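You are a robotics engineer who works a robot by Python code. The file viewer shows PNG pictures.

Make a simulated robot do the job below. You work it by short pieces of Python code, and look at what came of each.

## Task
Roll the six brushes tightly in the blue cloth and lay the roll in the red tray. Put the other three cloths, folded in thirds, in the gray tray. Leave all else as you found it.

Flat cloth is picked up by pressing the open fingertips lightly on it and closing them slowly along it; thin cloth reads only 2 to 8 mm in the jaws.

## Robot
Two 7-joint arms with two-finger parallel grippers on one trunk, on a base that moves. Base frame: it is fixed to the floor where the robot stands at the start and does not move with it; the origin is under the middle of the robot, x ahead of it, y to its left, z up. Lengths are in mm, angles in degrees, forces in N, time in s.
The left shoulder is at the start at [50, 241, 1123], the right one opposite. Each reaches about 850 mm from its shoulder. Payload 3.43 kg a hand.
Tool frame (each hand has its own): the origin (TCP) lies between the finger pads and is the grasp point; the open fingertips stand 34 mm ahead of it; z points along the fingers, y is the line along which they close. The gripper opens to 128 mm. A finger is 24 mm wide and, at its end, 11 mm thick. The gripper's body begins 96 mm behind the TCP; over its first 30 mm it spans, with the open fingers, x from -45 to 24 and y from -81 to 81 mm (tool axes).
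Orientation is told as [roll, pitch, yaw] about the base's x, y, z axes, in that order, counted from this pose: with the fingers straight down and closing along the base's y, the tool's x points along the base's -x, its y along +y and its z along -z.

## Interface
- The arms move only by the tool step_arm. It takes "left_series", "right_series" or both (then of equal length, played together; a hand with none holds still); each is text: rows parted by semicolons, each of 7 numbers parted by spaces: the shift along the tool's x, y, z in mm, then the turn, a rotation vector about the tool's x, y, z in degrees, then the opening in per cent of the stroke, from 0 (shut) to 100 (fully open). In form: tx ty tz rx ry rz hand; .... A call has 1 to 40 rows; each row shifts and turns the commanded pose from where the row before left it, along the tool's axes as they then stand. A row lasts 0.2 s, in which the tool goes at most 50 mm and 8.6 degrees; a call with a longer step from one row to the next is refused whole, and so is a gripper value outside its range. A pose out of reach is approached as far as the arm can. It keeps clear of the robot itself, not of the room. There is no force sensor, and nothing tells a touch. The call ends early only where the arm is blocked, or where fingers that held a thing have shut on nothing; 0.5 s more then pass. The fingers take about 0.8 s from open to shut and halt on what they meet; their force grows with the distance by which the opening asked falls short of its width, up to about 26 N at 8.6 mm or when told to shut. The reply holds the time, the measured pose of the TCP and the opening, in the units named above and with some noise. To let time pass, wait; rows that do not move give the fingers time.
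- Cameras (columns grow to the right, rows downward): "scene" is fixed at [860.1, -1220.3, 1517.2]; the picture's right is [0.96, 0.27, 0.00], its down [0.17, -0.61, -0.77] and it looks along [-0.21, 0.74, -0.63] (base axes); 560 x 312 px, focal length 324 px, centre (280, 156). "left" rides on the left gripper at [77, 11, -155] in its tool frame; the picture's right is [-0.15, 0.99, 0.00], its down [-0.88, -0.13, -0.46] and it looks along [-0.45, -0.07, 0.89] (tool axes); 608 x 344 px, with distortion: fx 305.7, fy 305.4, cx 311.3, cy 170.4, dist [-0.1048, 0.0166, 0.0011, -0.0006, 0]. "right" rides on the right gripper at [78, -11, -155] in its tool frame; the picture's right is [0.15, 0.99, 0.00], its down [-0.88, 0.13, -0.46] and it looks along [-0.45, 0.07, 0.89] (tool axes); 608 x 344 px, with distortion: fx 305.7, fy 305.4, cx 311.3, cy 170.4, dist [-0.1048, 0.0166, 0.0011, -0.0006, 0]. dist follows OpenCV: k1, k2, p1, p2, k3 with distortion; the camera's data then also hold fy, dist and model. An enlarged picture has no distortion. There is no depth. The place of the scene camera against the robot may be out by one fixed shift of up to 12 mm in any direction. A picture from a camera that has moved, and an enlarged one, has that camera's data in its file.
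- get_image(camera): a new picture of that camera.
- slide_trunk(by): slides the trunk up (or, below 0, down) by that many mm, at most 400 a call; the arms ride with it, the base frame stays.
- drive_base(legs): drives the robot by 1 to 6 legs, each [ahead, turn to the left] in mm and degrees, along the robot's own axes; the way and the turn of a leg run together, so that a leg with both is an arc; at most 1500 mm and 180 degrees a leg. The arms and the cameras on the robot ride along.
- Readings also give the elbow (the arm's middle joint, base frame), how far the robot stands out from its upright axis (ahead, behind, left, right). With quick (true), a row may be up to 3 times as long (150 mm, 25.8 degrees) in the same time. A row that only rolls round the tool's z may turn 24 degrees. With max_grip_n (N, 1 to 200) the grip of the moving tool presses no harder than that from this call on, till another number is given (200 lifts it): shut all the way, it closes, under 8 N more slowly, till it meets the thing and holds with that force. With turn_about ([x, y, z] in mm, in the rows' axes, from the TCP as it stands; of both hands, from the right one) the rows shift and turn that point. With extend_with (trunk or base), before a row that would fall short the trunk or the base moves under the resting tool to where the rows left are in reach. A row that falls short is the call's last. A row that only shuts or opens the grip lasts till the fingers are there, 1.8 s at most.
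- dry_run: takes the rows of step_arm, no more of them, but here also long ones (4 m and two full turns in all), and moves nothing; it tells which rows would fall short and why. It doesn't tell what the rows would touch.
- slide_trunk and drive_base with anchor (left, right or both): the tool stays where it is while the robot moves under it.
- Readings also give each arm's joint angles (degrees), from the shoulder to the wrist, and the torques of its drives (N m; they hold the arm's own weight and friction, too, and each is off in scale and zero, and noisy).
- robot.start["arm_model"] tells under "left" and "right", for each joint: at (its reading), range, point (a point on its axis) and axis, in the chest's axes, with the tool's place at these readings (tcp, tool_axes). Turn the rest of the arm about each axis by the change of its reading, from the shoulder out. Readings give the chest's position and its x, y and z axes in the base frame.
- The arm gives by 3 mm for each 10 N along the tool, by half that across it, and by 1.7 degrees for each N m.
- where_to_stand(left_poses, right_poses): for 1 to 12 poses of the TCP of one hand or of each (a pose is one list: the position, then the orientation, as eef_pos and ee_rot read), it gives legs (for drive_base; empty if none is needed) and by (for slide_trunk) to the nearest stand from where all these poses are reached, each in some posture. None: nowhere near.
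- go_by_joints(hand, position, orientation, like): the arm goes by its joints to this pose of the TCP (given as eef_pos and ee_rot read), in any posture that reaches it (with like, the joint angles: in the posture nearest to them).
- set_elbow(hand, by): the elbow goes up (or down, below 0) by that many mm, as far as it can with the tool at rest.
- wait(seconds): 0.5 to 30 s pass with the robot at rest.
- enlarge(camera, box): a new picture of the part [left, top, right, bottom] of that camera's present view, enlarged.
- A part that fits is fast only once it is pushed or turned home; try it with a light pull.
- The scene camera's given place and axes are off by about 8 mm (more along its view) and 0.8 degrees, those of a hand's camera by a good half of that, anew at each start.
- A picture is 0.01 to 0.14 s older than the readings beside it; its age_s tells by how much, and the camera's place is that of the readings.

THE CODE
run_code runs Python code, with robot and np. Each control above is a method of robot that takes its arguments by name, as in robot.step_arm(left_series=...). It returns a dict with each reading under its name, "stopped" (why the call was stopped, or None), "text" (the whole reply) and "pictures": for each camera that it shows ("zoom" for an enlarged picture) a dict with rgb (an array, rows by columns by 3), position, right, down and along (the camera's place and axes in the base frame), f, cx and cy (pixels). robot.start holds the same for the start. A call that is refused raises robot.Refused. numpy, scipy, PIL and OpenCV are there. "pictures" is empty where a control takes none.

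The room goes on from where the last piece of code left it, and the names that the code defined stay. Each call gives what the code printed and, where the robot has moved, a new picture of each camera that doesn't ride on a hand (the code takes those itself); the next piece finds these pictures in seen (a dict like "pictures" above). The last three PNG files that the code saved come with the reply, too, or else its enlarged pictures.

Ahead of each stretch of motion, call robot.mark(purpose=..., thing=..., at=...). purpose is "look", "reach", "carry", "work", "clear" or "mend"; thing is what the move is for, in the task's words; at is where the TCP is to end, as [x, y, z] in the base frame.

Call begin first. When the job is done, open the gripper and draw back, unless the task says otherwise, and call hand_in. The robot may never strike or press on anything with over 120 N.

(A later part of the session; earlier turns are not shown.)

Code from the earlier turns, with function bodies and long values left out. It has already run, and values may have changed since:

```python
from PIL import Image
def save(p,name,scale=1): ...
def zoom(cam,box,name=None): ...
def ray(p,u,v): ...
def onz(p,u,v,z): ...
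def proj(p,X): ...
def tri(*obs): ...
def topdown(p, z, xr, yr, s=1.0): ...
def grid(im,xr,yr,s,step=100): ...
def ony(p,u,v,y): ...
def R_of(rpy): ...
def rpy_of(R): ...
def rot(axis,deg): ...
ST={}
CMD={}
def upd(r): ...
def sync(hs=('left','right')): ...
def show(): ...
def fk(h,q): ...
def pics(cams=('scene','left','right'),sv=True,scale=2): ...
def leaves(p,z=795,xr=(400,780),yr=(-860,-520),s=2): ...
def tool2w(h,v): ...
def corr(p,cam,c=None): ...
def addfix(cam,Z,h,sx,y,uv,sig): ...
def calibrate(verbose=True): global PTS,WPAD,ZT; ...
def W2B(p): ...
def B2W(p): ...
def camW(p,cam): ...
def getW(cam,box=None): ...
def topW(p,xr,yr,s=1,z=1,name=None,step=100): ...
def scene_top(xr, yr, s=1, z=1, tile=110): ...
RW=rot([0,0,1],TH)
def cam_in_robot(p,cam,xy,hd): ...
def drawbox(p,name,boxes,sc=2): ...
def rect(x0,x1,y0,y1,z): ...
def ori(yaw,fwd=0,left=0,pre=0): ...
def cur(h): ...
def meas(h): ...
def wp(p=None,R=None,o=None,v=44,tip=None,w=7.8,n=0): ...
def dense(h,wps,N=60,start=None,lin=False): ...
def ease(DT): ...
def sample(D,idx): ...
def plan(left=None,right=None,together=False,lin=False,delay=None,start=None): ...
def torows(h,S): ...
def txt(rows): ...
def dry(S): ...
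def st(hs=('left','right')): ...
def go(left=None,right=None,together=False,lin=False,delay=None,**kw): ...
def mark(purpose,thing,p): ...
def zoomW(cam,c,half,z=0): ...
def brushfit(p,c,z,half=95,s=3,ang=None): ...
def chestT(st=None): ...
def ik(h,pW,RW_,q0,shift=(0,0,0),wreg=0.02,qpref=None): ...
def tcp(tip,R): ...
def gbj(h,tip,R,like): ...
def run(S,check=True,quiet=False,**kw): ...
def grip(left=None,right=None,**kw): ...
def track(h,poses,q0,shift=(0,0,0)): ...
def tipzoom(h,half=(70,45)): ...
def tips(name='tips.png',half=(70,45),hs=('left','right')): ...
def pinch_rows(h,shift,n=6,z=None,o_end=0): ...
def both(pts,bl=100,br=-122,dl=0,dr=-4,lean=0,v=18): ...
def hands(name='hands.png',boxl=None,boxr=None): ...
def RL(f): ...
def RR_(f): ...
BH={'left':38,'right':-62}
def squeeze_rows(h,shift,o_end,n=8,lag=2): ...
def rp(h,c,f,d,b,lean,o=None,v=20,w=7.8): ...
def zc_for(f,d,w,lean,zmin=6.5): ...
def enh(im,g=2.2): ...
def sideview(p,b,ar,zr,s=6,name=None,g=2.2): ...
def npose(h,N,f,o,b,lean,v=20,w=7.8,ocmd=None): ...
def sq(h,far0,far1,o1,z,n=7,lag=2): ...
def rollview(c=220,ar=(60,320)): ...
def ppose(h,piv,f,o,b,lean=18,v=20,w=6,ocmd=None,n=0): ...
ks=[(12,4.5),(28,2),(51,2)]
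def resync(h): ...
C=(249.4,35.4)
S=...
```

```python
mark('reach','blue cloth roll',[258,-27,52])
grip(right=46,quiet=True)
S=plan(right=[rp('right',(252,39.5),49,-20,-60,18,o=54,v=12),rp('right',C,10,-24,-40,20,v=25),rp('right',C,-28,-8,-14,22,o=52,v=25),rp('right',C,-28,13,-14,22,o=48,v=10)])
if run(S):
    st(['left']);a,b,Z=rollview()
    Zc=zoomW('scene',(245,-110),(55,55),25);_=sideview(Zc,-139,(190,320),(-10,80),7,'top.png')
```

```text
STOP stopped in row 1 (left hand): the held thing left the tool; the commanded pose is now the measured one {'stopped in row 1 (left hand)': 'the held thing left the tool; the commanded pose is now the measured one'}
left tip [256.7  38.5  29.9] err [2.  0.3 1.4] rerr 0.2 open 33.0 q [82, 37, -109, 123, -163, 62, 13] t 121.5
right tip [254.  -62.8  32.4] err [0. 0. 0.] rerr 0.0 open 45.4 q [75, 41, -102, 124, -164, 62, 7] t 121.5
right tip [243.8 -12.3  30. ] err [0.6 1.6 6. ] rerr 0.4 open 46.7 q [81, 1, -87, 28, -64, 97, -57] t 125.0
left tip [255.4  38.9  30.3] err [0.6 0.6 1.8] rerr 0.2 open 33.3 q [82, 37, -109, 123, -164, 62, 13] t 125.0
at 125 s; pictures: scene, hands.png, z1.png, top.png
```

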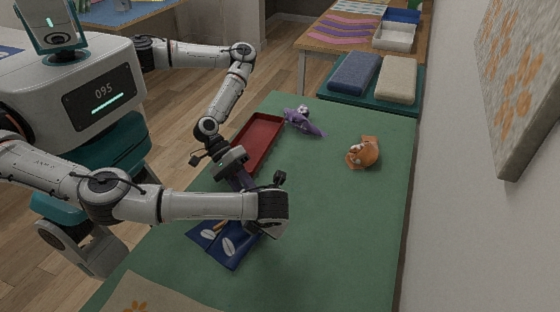

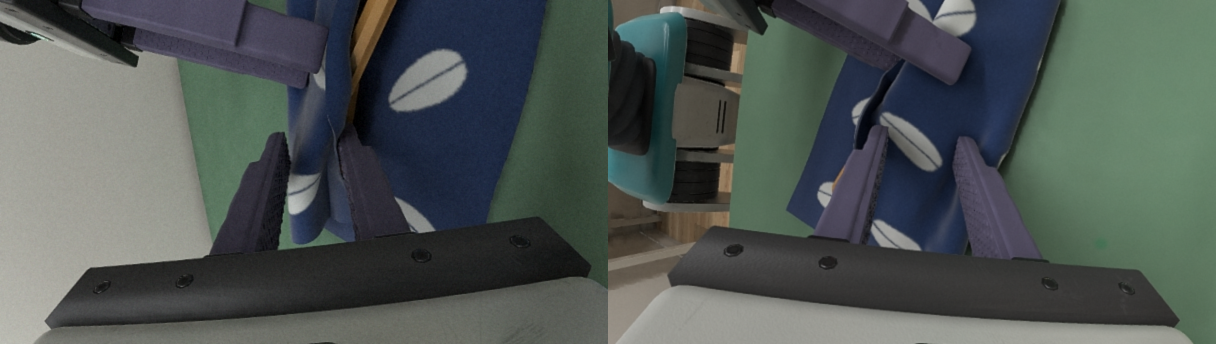

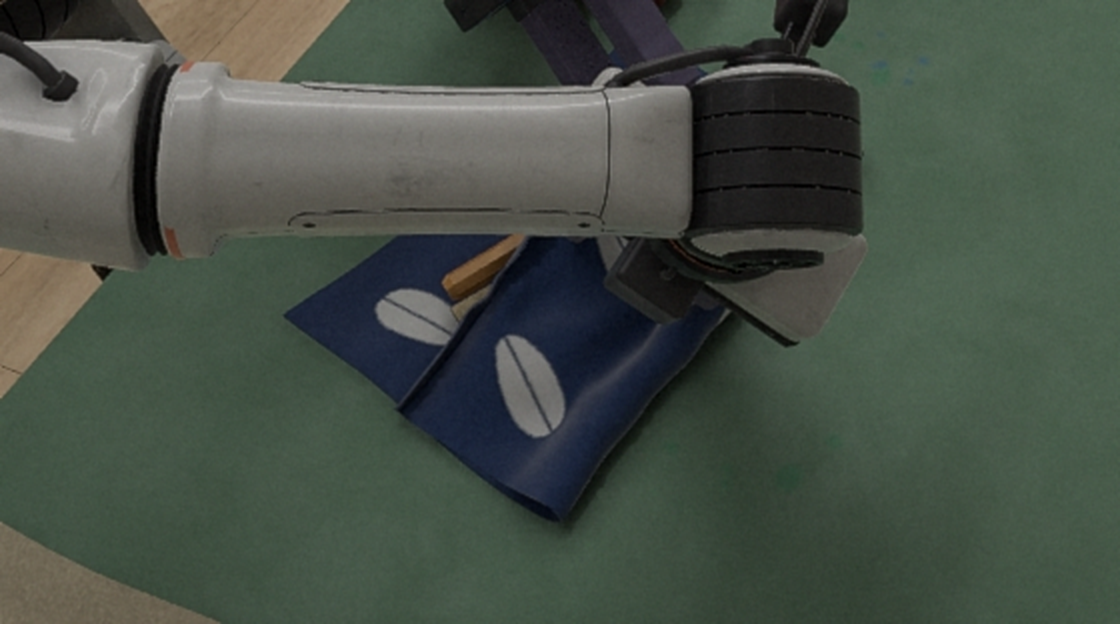

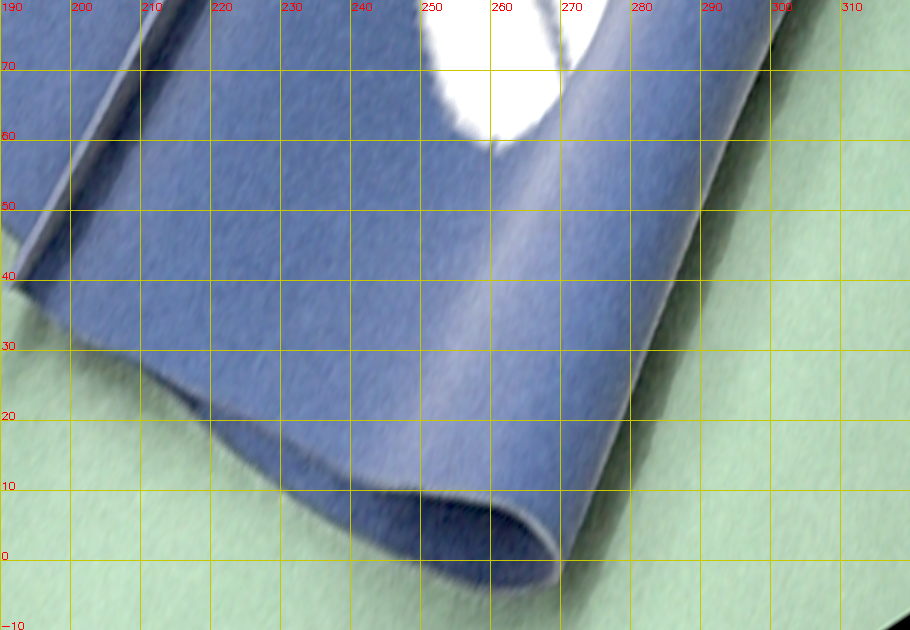

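```python
mark('mend','blue cloth roll',[215,-150,100])
S=plan(right=[wp(tip=[250,-24,58],R=ori(-90,fwd=-20,left=20),v=15),wp(tip=[215,-130,70],R=ori(-90,fwd=0,left=18),v=30)])
if run(S):
    a,b=hands('hands.png')
    Z=zoomW('scene',(220,-12),(130,150),8);save(Z,'z1.png',2)
    Bq=topW(b,(60,320),(-200,140),3,8,'top.png',step=20)
```

```text
right tip [ 215.9 -129.9   69.7] err [ 0.8  0.  -0.3] rerr 0.3 open 47.7 q [90, 43, -90, 97, -80, 75, -37] t 127.3
at 127 s; pictures: scene, hands.png, z1.png, top.png
```

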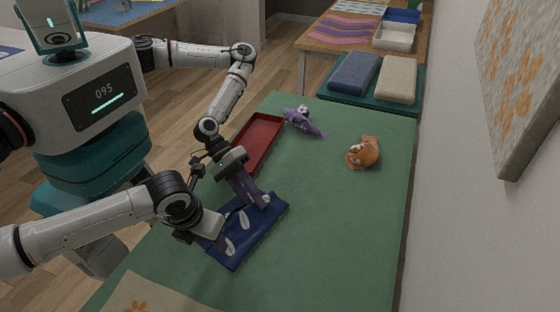

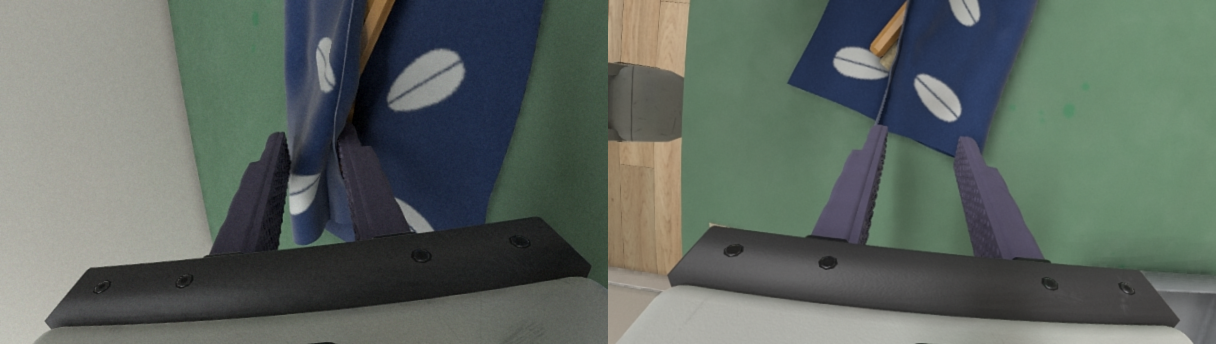

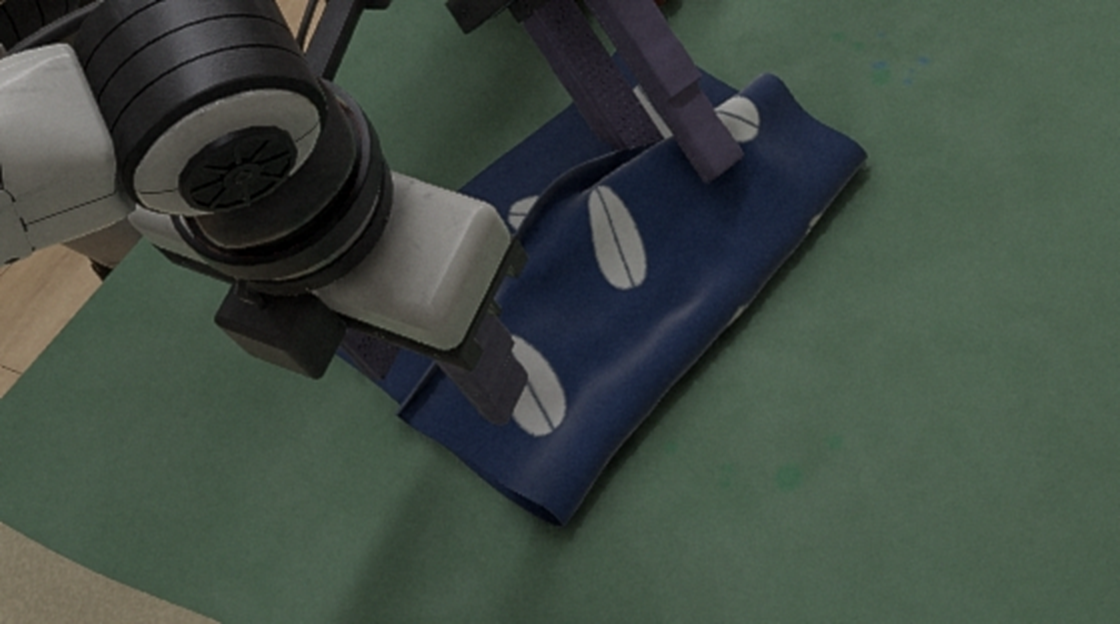

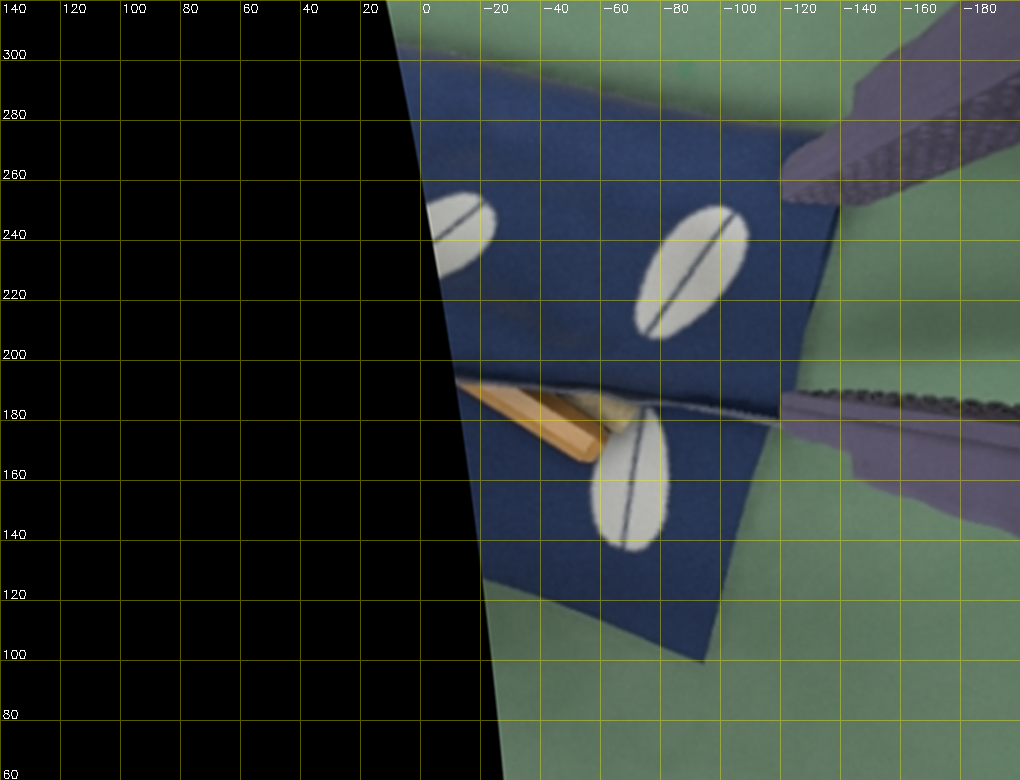

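```python
class Halt(Exception): pass
def must(ok):
    if not ok: raise Halt('stopped')
sync(['left']);p,R,o=cur('left');t=p+R[:,2]*34
mark('mend','blue cloth',[235,115,105])
must(go(left=[wp(tip=t+[0,0,3]-R[:,2]*32,v=14),wp(tip=[225,95,75],R=ori(90,fwd=18,left=-6),v=25),wp(tip=[235,118,70],R=ori(90),v=25)]))
a,b=hands('hands.png')
Z=zoomW('scene',(220,-12),(140,170),8);save(Z,'z1.png',2)
A=topW(a,(80,360),(0,200),3,5,step=20);Bq=topW(b,(80,360),(-200,0),3,5,step=20);Image.fromarray(np.hstack([A,Bq])).save('top.png')
```

```text
left tip [235.4 118.1  69.4] err [ 0.5  0.1 -0.6] rerr 0.2 open 33.0 q [99, 28, -101, 88, -82, 84, -32] t 130.0
at 130 s; pictures: scene, hands.png, z1.png, top.png
```

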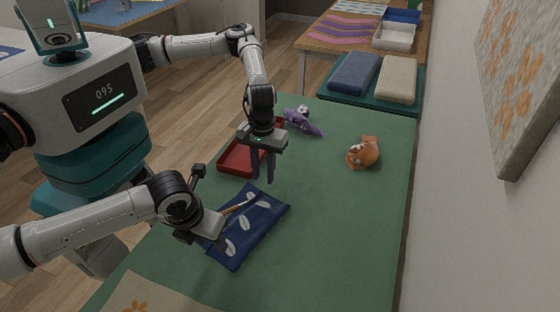

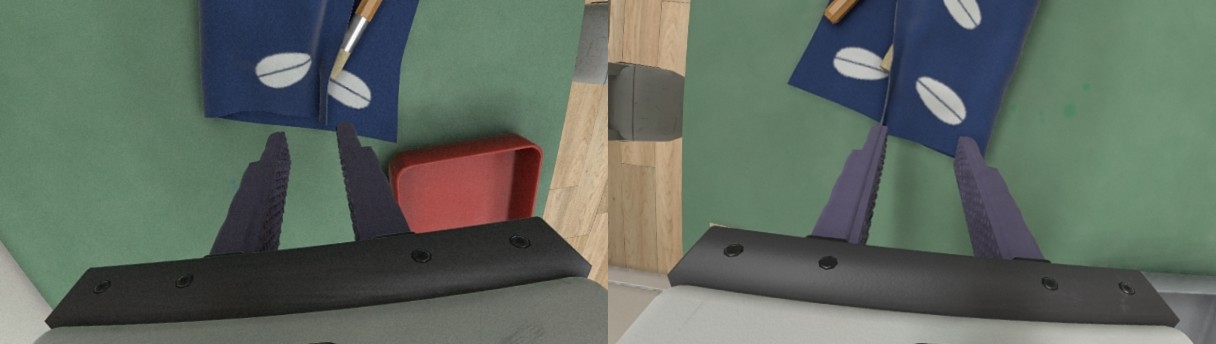

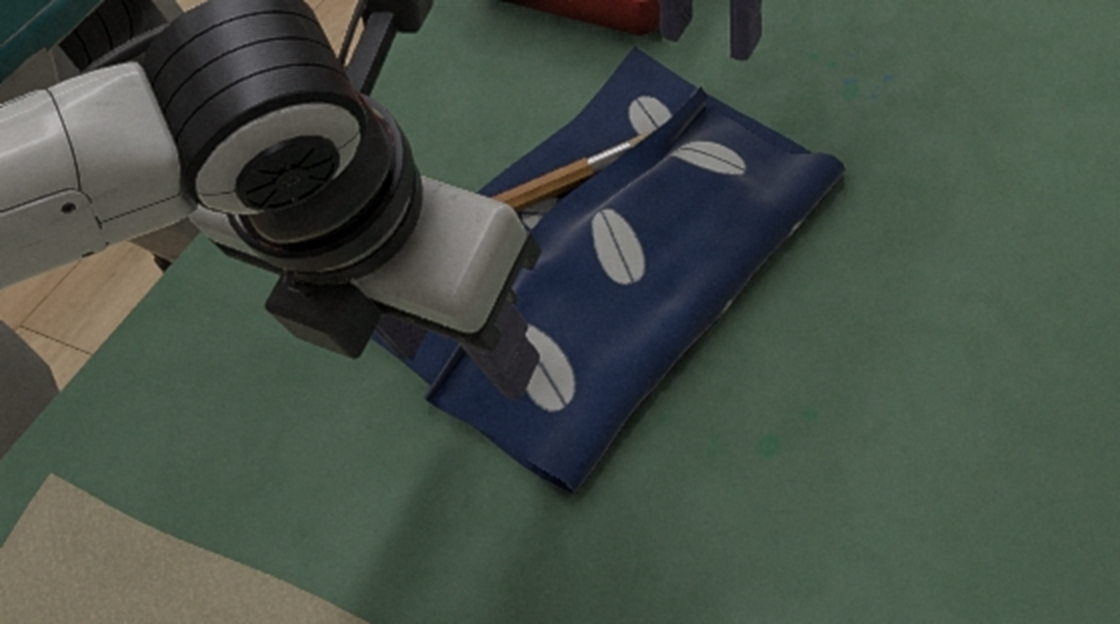

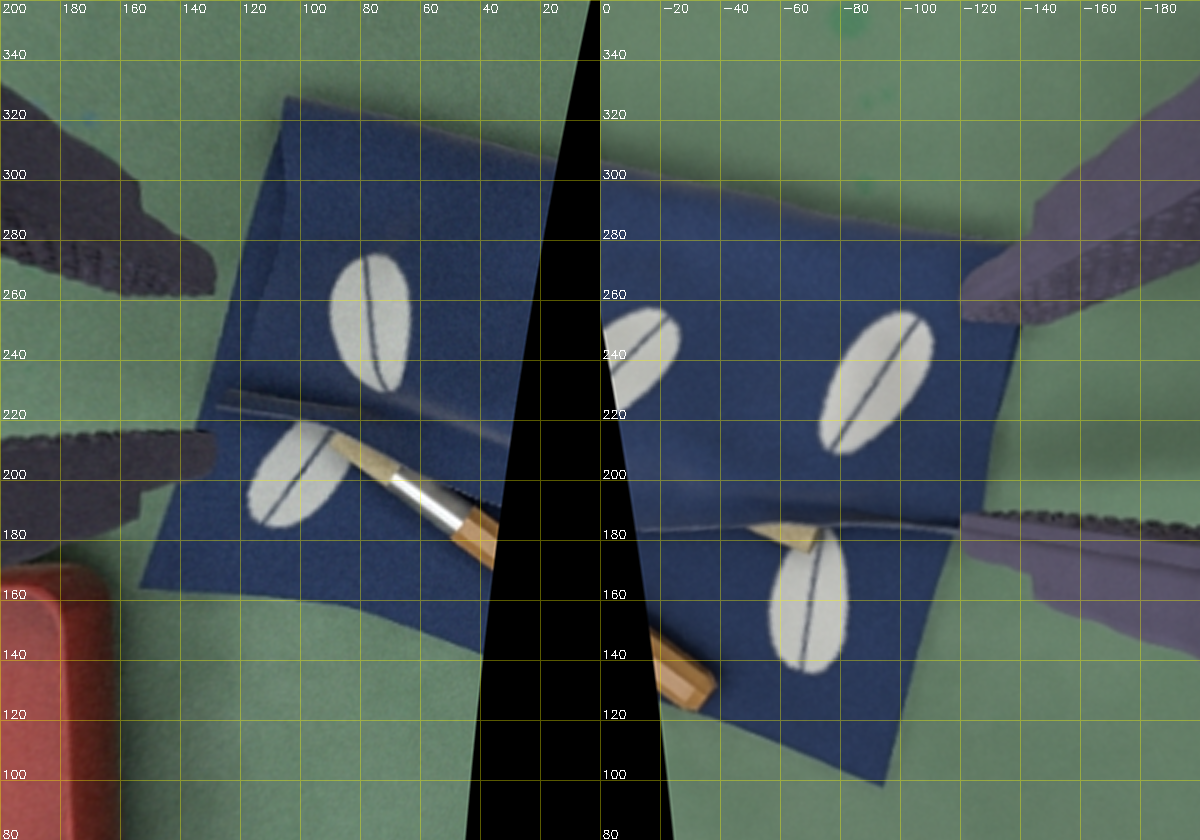

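```python
mark('mend','blue cloth',[222,112,40])
r=upd(robot.drive_base(legs=[[65,0]],anchor='both'));sync();print(r['stopped'],B2W([*ST['robot x, y, heading'][:2],0]))
must(go(left=[wp(tip=[222,112,28],R=ori(90-11),o=24,v=25)],right=[wp(tip=[184,-105,28],R=ori(-90-4),o=24,v=25)]))
Zt=tips(half=(80,60))
A=topW(Zt[0],(180,270),(60,150),6,6,step=10);Bq=topW(Zt[1],(140,230),(-150,-60),6,6,step=10);Image.fromarray(np.hstack([A,Bq])).save('top.png')
Z=zoomW('scene',(225,110),(45,45),8);Image.fromarray(enh(Z['rgb'],1.6)).save('z1.png')
```

```text
None [-202.84530437   -7.3306956  -797.        ]
left tip [221.1 111.6  27.9] err [-0.9 -0.4 -0.1] rerr 0.2 open 24.0 q [97, 33, -104, 107, -87, 79, -28] t 133.0
right tip [ 183.6 -105.7   28.8] err [-0.6 -0.8  0.8] rerr 0.2 open 23.7 q [92, 32, -98, 114, -92, 83, -4] t 133.0
at 133 s; pictures: scene, tips.png, top.png, z1.png
```

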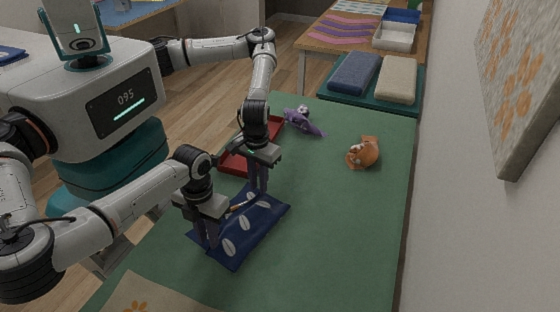

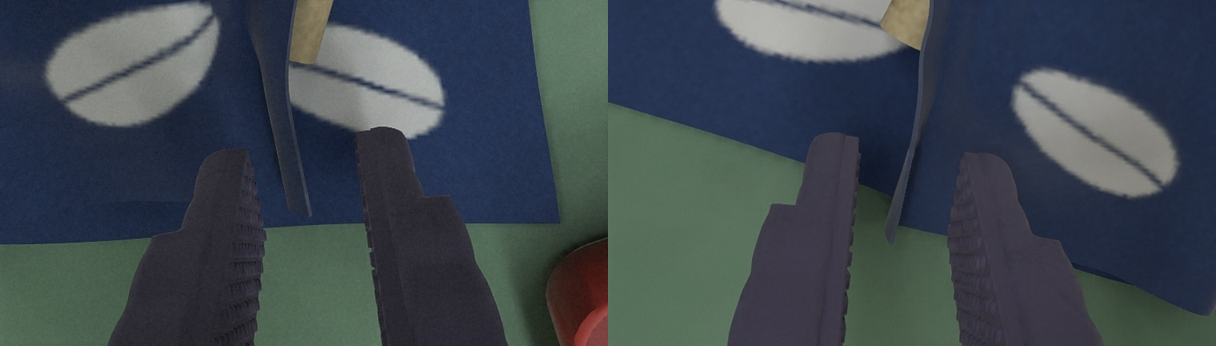

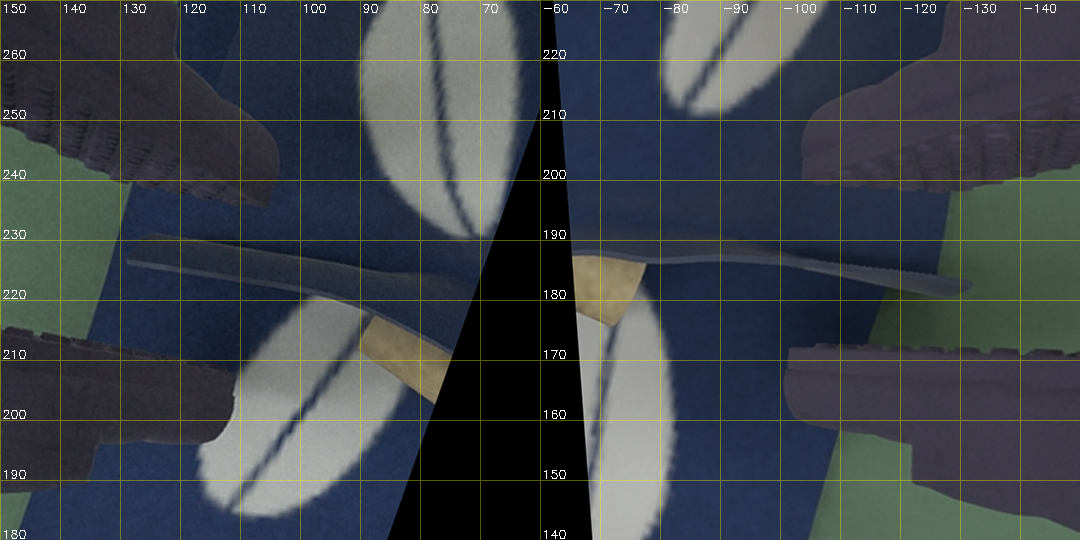

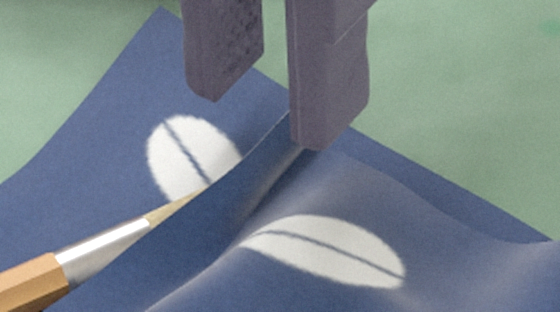

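```python
mark('mend','blue cloth',[226,110,41])
must(go(left=[wp(tip=[225.5,109,7],v=10)],right=[wp(tip=[185,-104,7.3],v=10)],quiet=True))
must(grip(0,0))
must(go(left=[wp(tip=[240,108,45],v=18),wp(tip=[300,100,88],R=ori(90-11,fwd=0),v=22)],right=[wp(tip=[200,-107,45],v=18),wp(tip=[258,-115,85],R=ori(-90-11),v=22)],together=True))
a,b=hands('hands.png')
Z=zoomW('scene',(250,-12),(150,170),8);save(Z,'z1.png',2)
```

```text
left tip [224.8 108.9   7. ] err [-0.6 -0.1  0. ] rerr 0.2 open 1.9 q [95, 32, -105, 106, -90, 77, -28] t 134.9
right tip [ 184.1 -104.2    7.3] err [-1.  -0.2  0. ] rerr 0.2 open 1.8 q [90, 32, -99, 113, -94, 82, -4] t 134.9
left tip [298.8  99.7  88.9] err [-1.1 -0.3  0.9] rerr 0.2 open 1.9 q [100, 26, -99, 86, -80, 86, -41] t 136.8
right tip [ 257.4 -115.    85.3] err [-0.6  0.   0.3] rerr 0.2 open 1.8 q [97, 30, -94, 97, -84, 89, -12] t 136.8
at 137 s; pictures: scene, hands.png, z1.png
```

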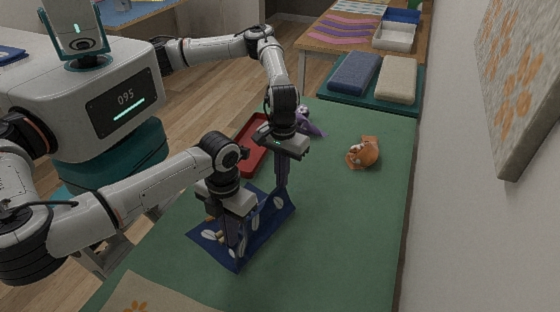

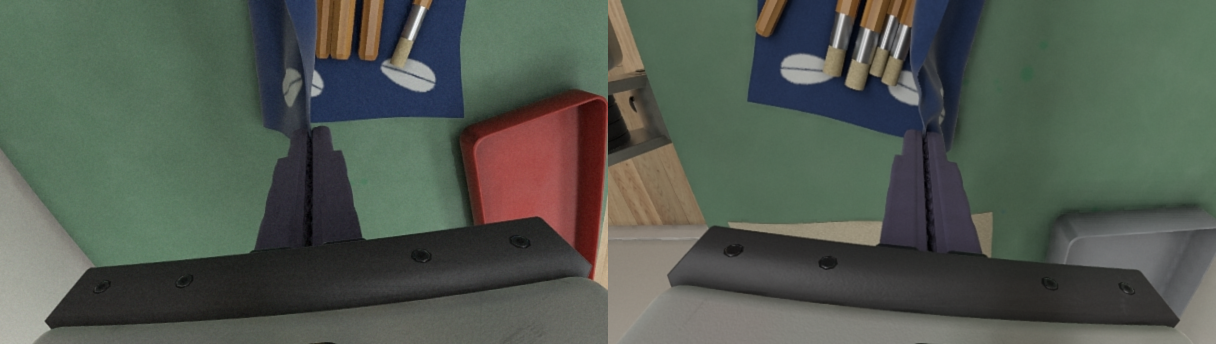

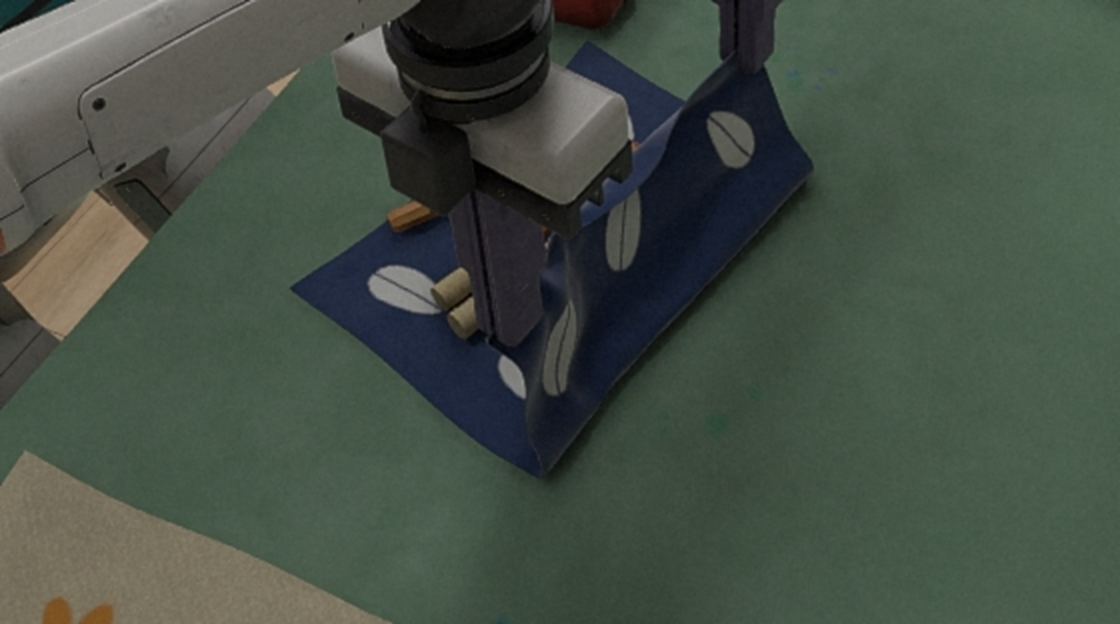

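```python
mark('mend','blue cloth',[420,82,42])
must(go(left=[wp(tip=[375,89,68],v=22),wp(tip=[412,84,28],v=20),wp(tip=[421,82,8],v=12)],right=[wp(tip=[335,-129,68],v=22),wp(tip=[372,-136,28],v=20),wp(tip=[381,-138,8],v=12)],together=True))
must(grip(14,14,quiet=True))
mark('clear','blue cloth',[250,100,110])
must(go(left=[wp(tip=[420,82,35],o=24,v=20),wp(tip=[260,100,80],o=34)],right=[wp(tip=[380,-138,35],o=24,v=20),wp(tip=[230,-170,80],o=30)]))
a,b=hands('hands.png')
Z=zoomW('scene',(250,-12),(170,170),8);save(Z,'z1.png',2)
A=topW(a,(80,440),(-20,200),2.5,8,step=20);Bq=topW(Z,(80,440),(-200,200),2.5,8,step=20);Image.fromarray(np.hstack([A,Bq])).save('top.png')
```

```text
left tip [420.1  81.6   8.6] err [-0.9 -0.4  0.6] rerr 0.2 open 1.9 q [88, 2, -100, 35, -82, 83, -68] t 139.7
right tip [ 380.3 -138.     7.9] err [-0.7  0.1 -0.1] rerr 0.3 open 1.8 q [88, 18, -96, 60, -88, 83, -37] t 139.7
left tip [259.8 100.3  81.1] err [-0.4  0.3  1.1] rerr 0.3 open 33.9 q [101, 29, -100, 97, -81, 84, -34] t 142.4
right tip [ 229.8 -170.3   80.8] err [-0.3 -0.2  0.8] rerr 0.2 open 30.2 q [97, 41, -94, 108, -85, 88, -13] t 142.4
at 142 s; pictures: scene, hands.png, z1.png, top.png
```

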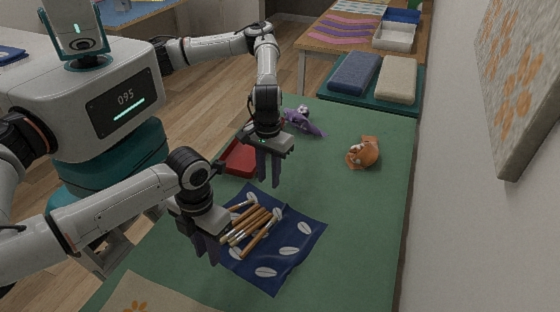

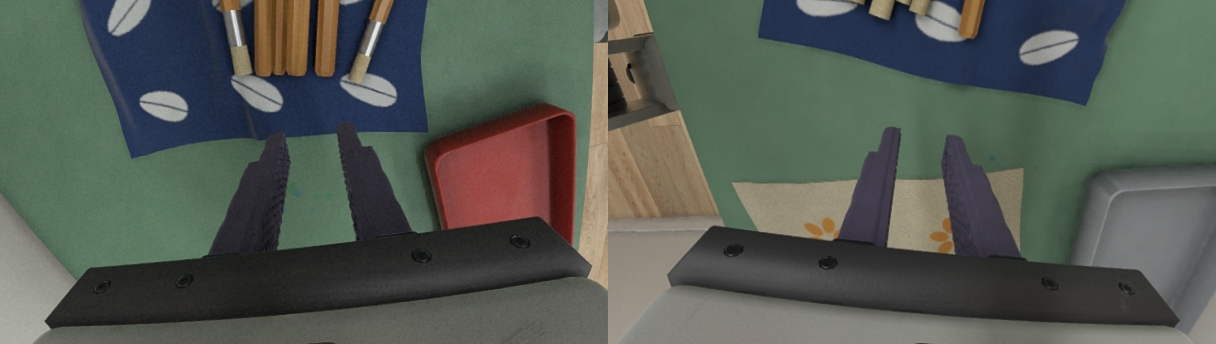

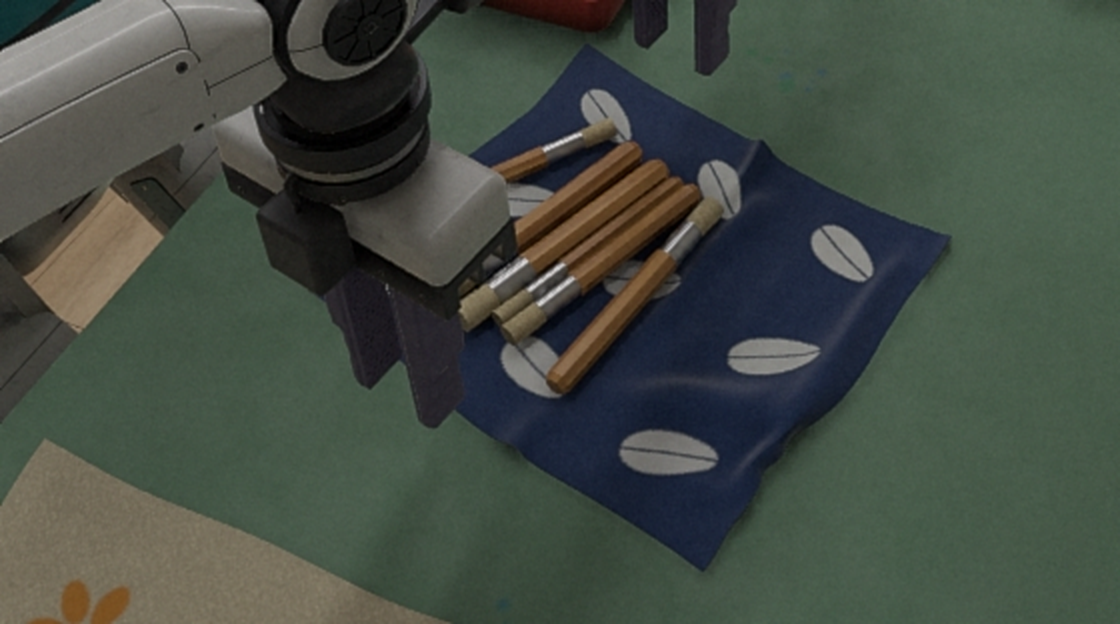

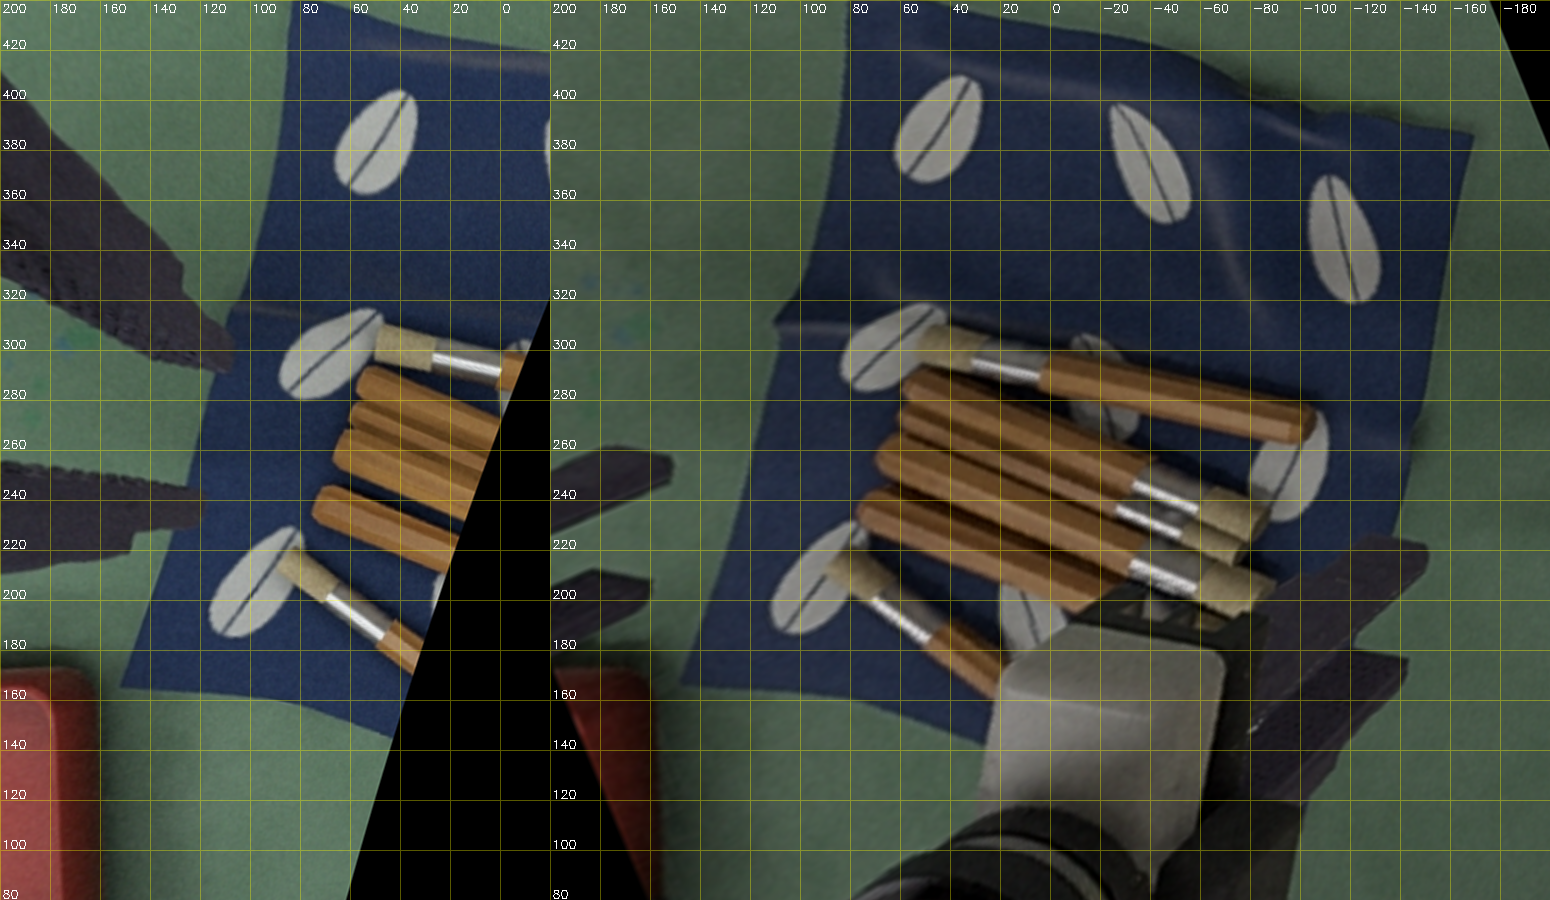

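```python
PHI=-14.2;CO=np.array([272.,-7.]);EU=np.array([np.cos(np.radians(PHI)),np.sin(np.radians(PHI))]);EV=np.array([-EU[1],EU[0]])
def C2W(u,v,z): return np.r_[CO+u*EU+v*EV,z]
def W2C(p): d=np.array(p[:2])-CO; return np.array([d@EU,d@EV])
mark('mend','brush',[172.5,27.5,39])
must(go(left=[wp(tip=[175,31,35],R=ori(53.2),o=28,v=30)],quiet=True))
pl=getW('left');f,im=brushfit(pl,np.array([158,8.]),9,half=70);print(f);Image.fromarray(grid(im,(88,228),(-62,78),3,10)).save('top.png');save(pl,'left.png',2)
```

```text
{'c': array([158.3,   6.1]), 'ang': np.float64(53.2), 'len': np.float64(101.5), 'wid': np.float64(12.7)}
at 144 s; pictures: scene, top.png, left.png
```

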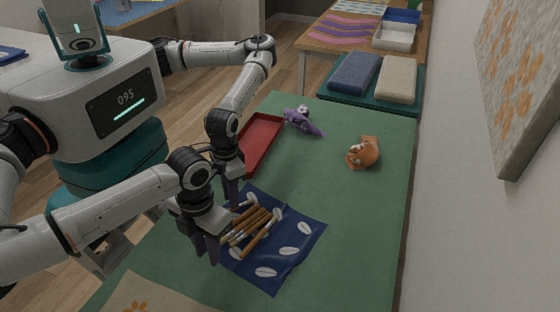

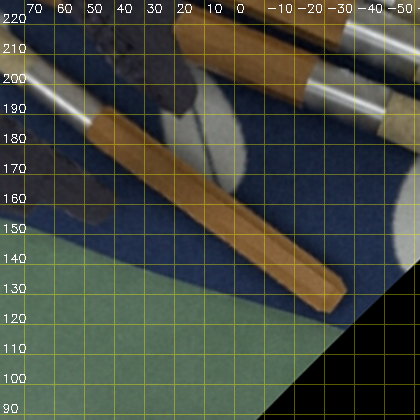

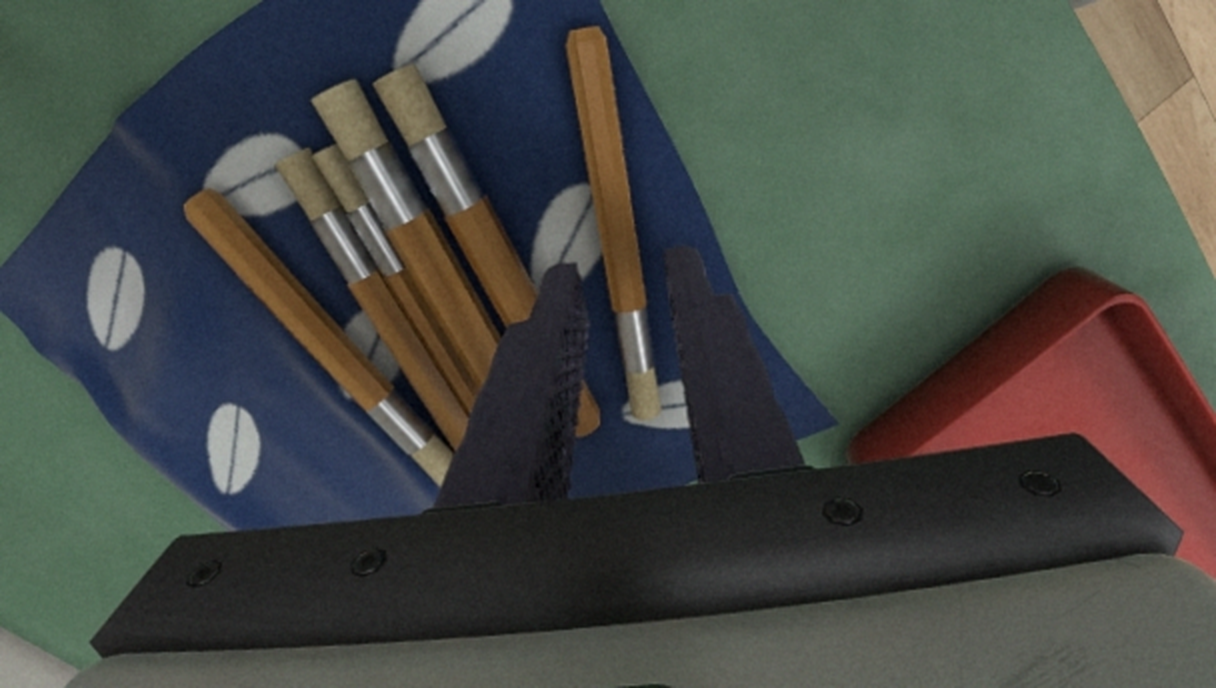

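```python
must(go(left=[wp(tip=[173.3,26.1,5.3],v=10)],quiet=True))
must(grip(left=0))
t1=C2W(-92,-6,7)
mark('mend','brush',t1+[0,0,34])
must(go(left=[wp(tip=[176,22,20],R=ori(62),v=12),wp(tip=t1+[0,0,8],R=ori(72),v=12),wp(tip=t1,v=8)],quiet=True))
must(grip(left=18,quiet=True))
def oC(h,f=0,lean=0): return ori(90,fwd=f,left=-lean,pre=PHI) if h=='left' else ori(-90,fwd=f,left=lean,pre=PHI)
mark('reach','blue cloth',C2W(-135,108,70))
must(go(left=[wp(tip=t1+[0,0,35],v=20),wp(tip=C2W(-130,108,48),R=oC('left'),o=26,v=30)],right=[wp(tip=C2W(-133,-110,40),R=oC('right'),o=26,v=25)],delay={'right':3}))
a,b=hands('hands.png')
def camC(p):
    q=dict(p);Rz=rot([0,0,1],PHI);q['position']=Rz.T@(p['position']-np.r_[CO,0])
    for k in('right','down','along'): q[k]=Rz.T@p[k]
    return q
A=topW(camC(a),(-180,40),(10,170),3,3,step=10);Bq=topW(camC(b),(-180,40),(-170,-10),3,3,step=10);Image.fromarray(np.hstack([A,Bq])).save('top.png')
```

```text
left tip [173.4  26.6   6.4] err [0.1 0.4 1.1] rerr 0.1 open 11.8 q [94, 20, -103, 108, -90, 78, -38] t 146.5
left tip [172.9 130.3  48.4] err [0.3 0.7 0.4] rerr 0.3 open 25.9 q [100, 40, -103, 120, -87, 80, -25] t 150.9
right tip [115.5 -81.7  39.5] err [-0.8 -0.6 -0.5] rerr 0.5 open 26.2 q [93, 29, -96, 125, -91, 84, 20] t 150.9
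at 151 s; pictures: scene, hands.png, top.png
```

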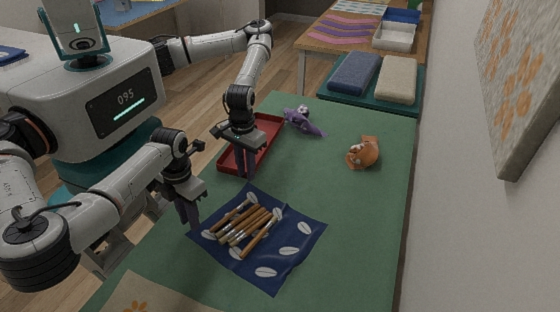

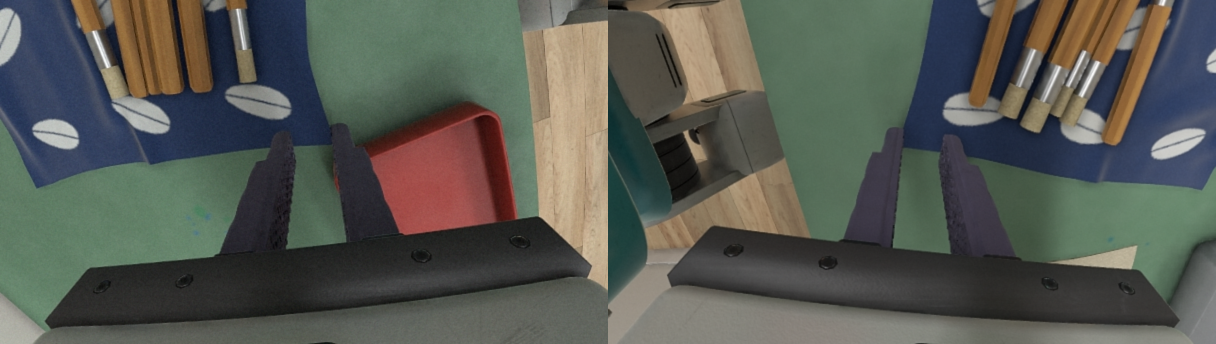

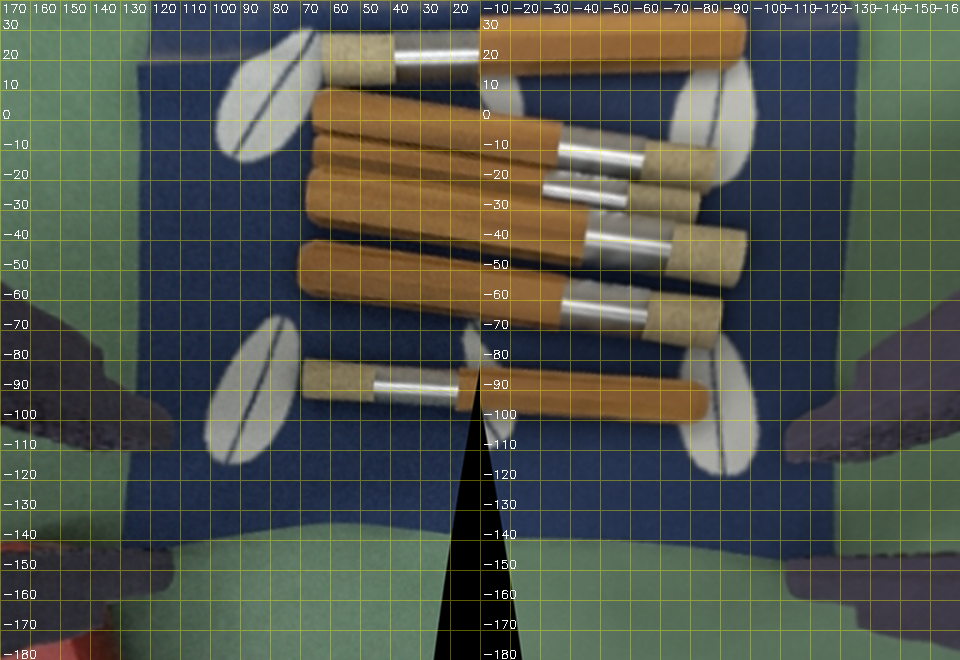

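```python
def pinch_rows(h,shift,n=5,lag=2,o_end=0):
    p,R,o=cur(h);S=[];shift=np.array(shift,float)
    for i in range(1,n+lag+1):
        S.append((p+shift*np.clip((i-lag)/n,0,1),R,o+(o_end-o)*min(1,i/n)))
    return S
mark('reach','blue cloth',C2W(-129,106,36))
must(go(left=[wp(tip=C2W(-129,106,14),v=20),wp(tip=C2W(-129,106,1.2),v=6)],right=[wp(tip=C2W(-135,-108,14),v=20),wp(tip=C2W(-135,-108,1.8),v=6)],together=True))
mark('work','blue cloth',C2W(-118,106,36))
must(run({h:pinch_rows(h,np.r_[EU*11,0]) for h in('left','right')},check=False))
_=tips()
def bothC(pts,vl=106,vr=-108,dl=0,dr=-6,v=14):
    return plan([wp(tip=C2W(u+dl,vl,z),R=oC('left',f),v=v) for u,z,f in pts],[wp(tip=C2W(u+dr,vr,z),R=oC('right',f),v=v) for u,z,f in pts],together=True)
mark('work','blue cloth',C2W(-50,106,100))
must(run(bothC([(-110,18,-3),(-85,42,-8),(-58,68,-12)])))
a,b=hands('hands.png')
A=topW(camC(a),(-120,100),(10,170),3,8,step=10);Bq=topW(camC(b),(-120,100),(-170,-10),3,8,step=10);Image.fromarray(np.hstack([A,Bq])).save('top.png')
```

```text
left tip [173.1 127.5   3.9] err [-0.1  0.1  2.7] rerr 0.3 open 25.8 q [95, 38, -106, 119, -93, 77, -24] t 152.3
right tip [114.1 -78.7   4.3] err [-0.9  0.   2.5] rerr 0.5 open 26.1 q [90, 27, -101, 124, -97, 81, 22] t 152.3
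left tip [183.1 125.1   4. ] err [-0.6  0.4  2.8] rerr 0.1 open 2.4 q [94, 38, -106, 116, -92, 77, -26] t 154.8
right tip [123.7 -80.7   4.4] err [-1.7  0.6  2.6] rerr 0.2 open 4.3 q [90, 28, -100, 123, -96, 81, 19] t 154.8
left tip [241.7 109.5  69. ] err [-0.1 -0.6  1. ] rerr 0.1 open 2.4 q [98, 25, -100, 87, -74, 92, -43] t 157.1
right tip [182.8 -95.8  68.2] err [-0.8  0.4  0.2] rerr 0.3 open 2.4 q [93, 30, -92, 102, -76, 90, -4] t 157.1
at 157 s; pictures: scene, tips.png, hands.png, top.png
```

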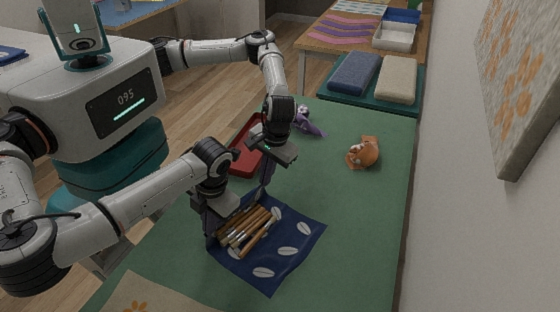

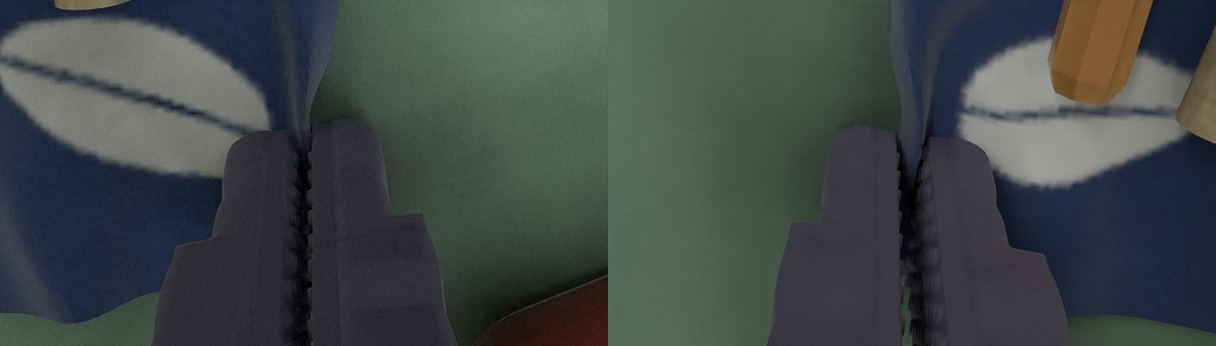

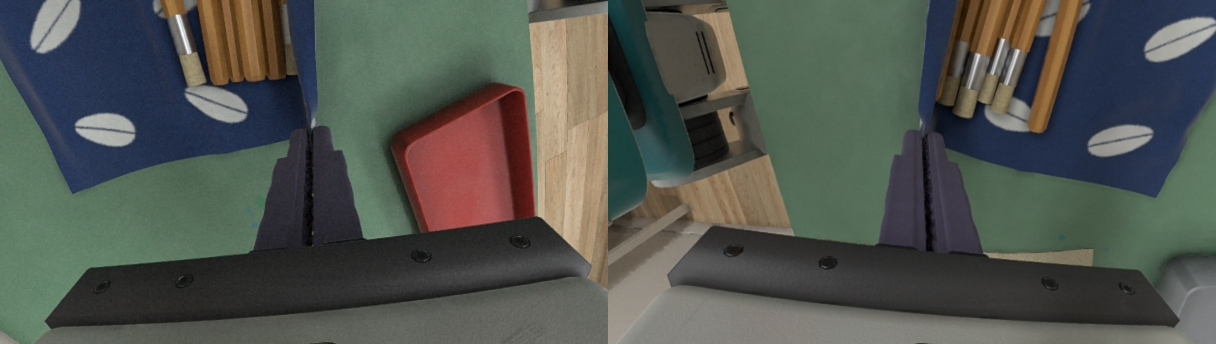

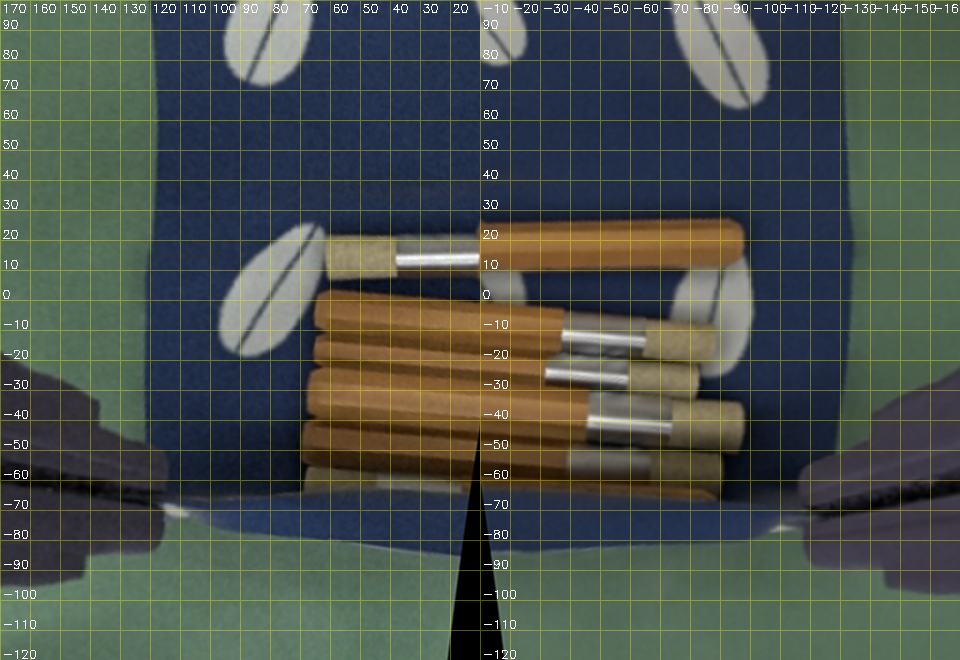

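```python
mark('work','blue cloth',C2W(-20,106,130))
must(run(bothC([(-29,97,-15)],v=9)))
a,b=hands('hands.png')
A=topW(camC(a),(-120,100),(10,170),3,8,step=10);Bq=topW(camC(b),(-120,100),(-170,-10),3,8,step=10);Image.fromarray(np.hstack([A,Bq])).save('top.png')
Z=zoomW('scene',(270,-12),(150,170),8);save(Z,'z1.png',2)
```

```text
left tip [269.6 102.7  97.8] err [-0.5 -0.1  0.9] rerr 0.3 open 2.4 q [99, 19, -98, 74, -71, 98, -50] t 159.3
right tip [ 210.7 -103.4   96.6] err [-1.  -0.4 -0.3] rerr 0.2 open 2.4 q [94, 29, -90, 93, -72, 95, -12] t 159.3
at 159 s; pictures: scene, hands.png, top.png, z1.png
```

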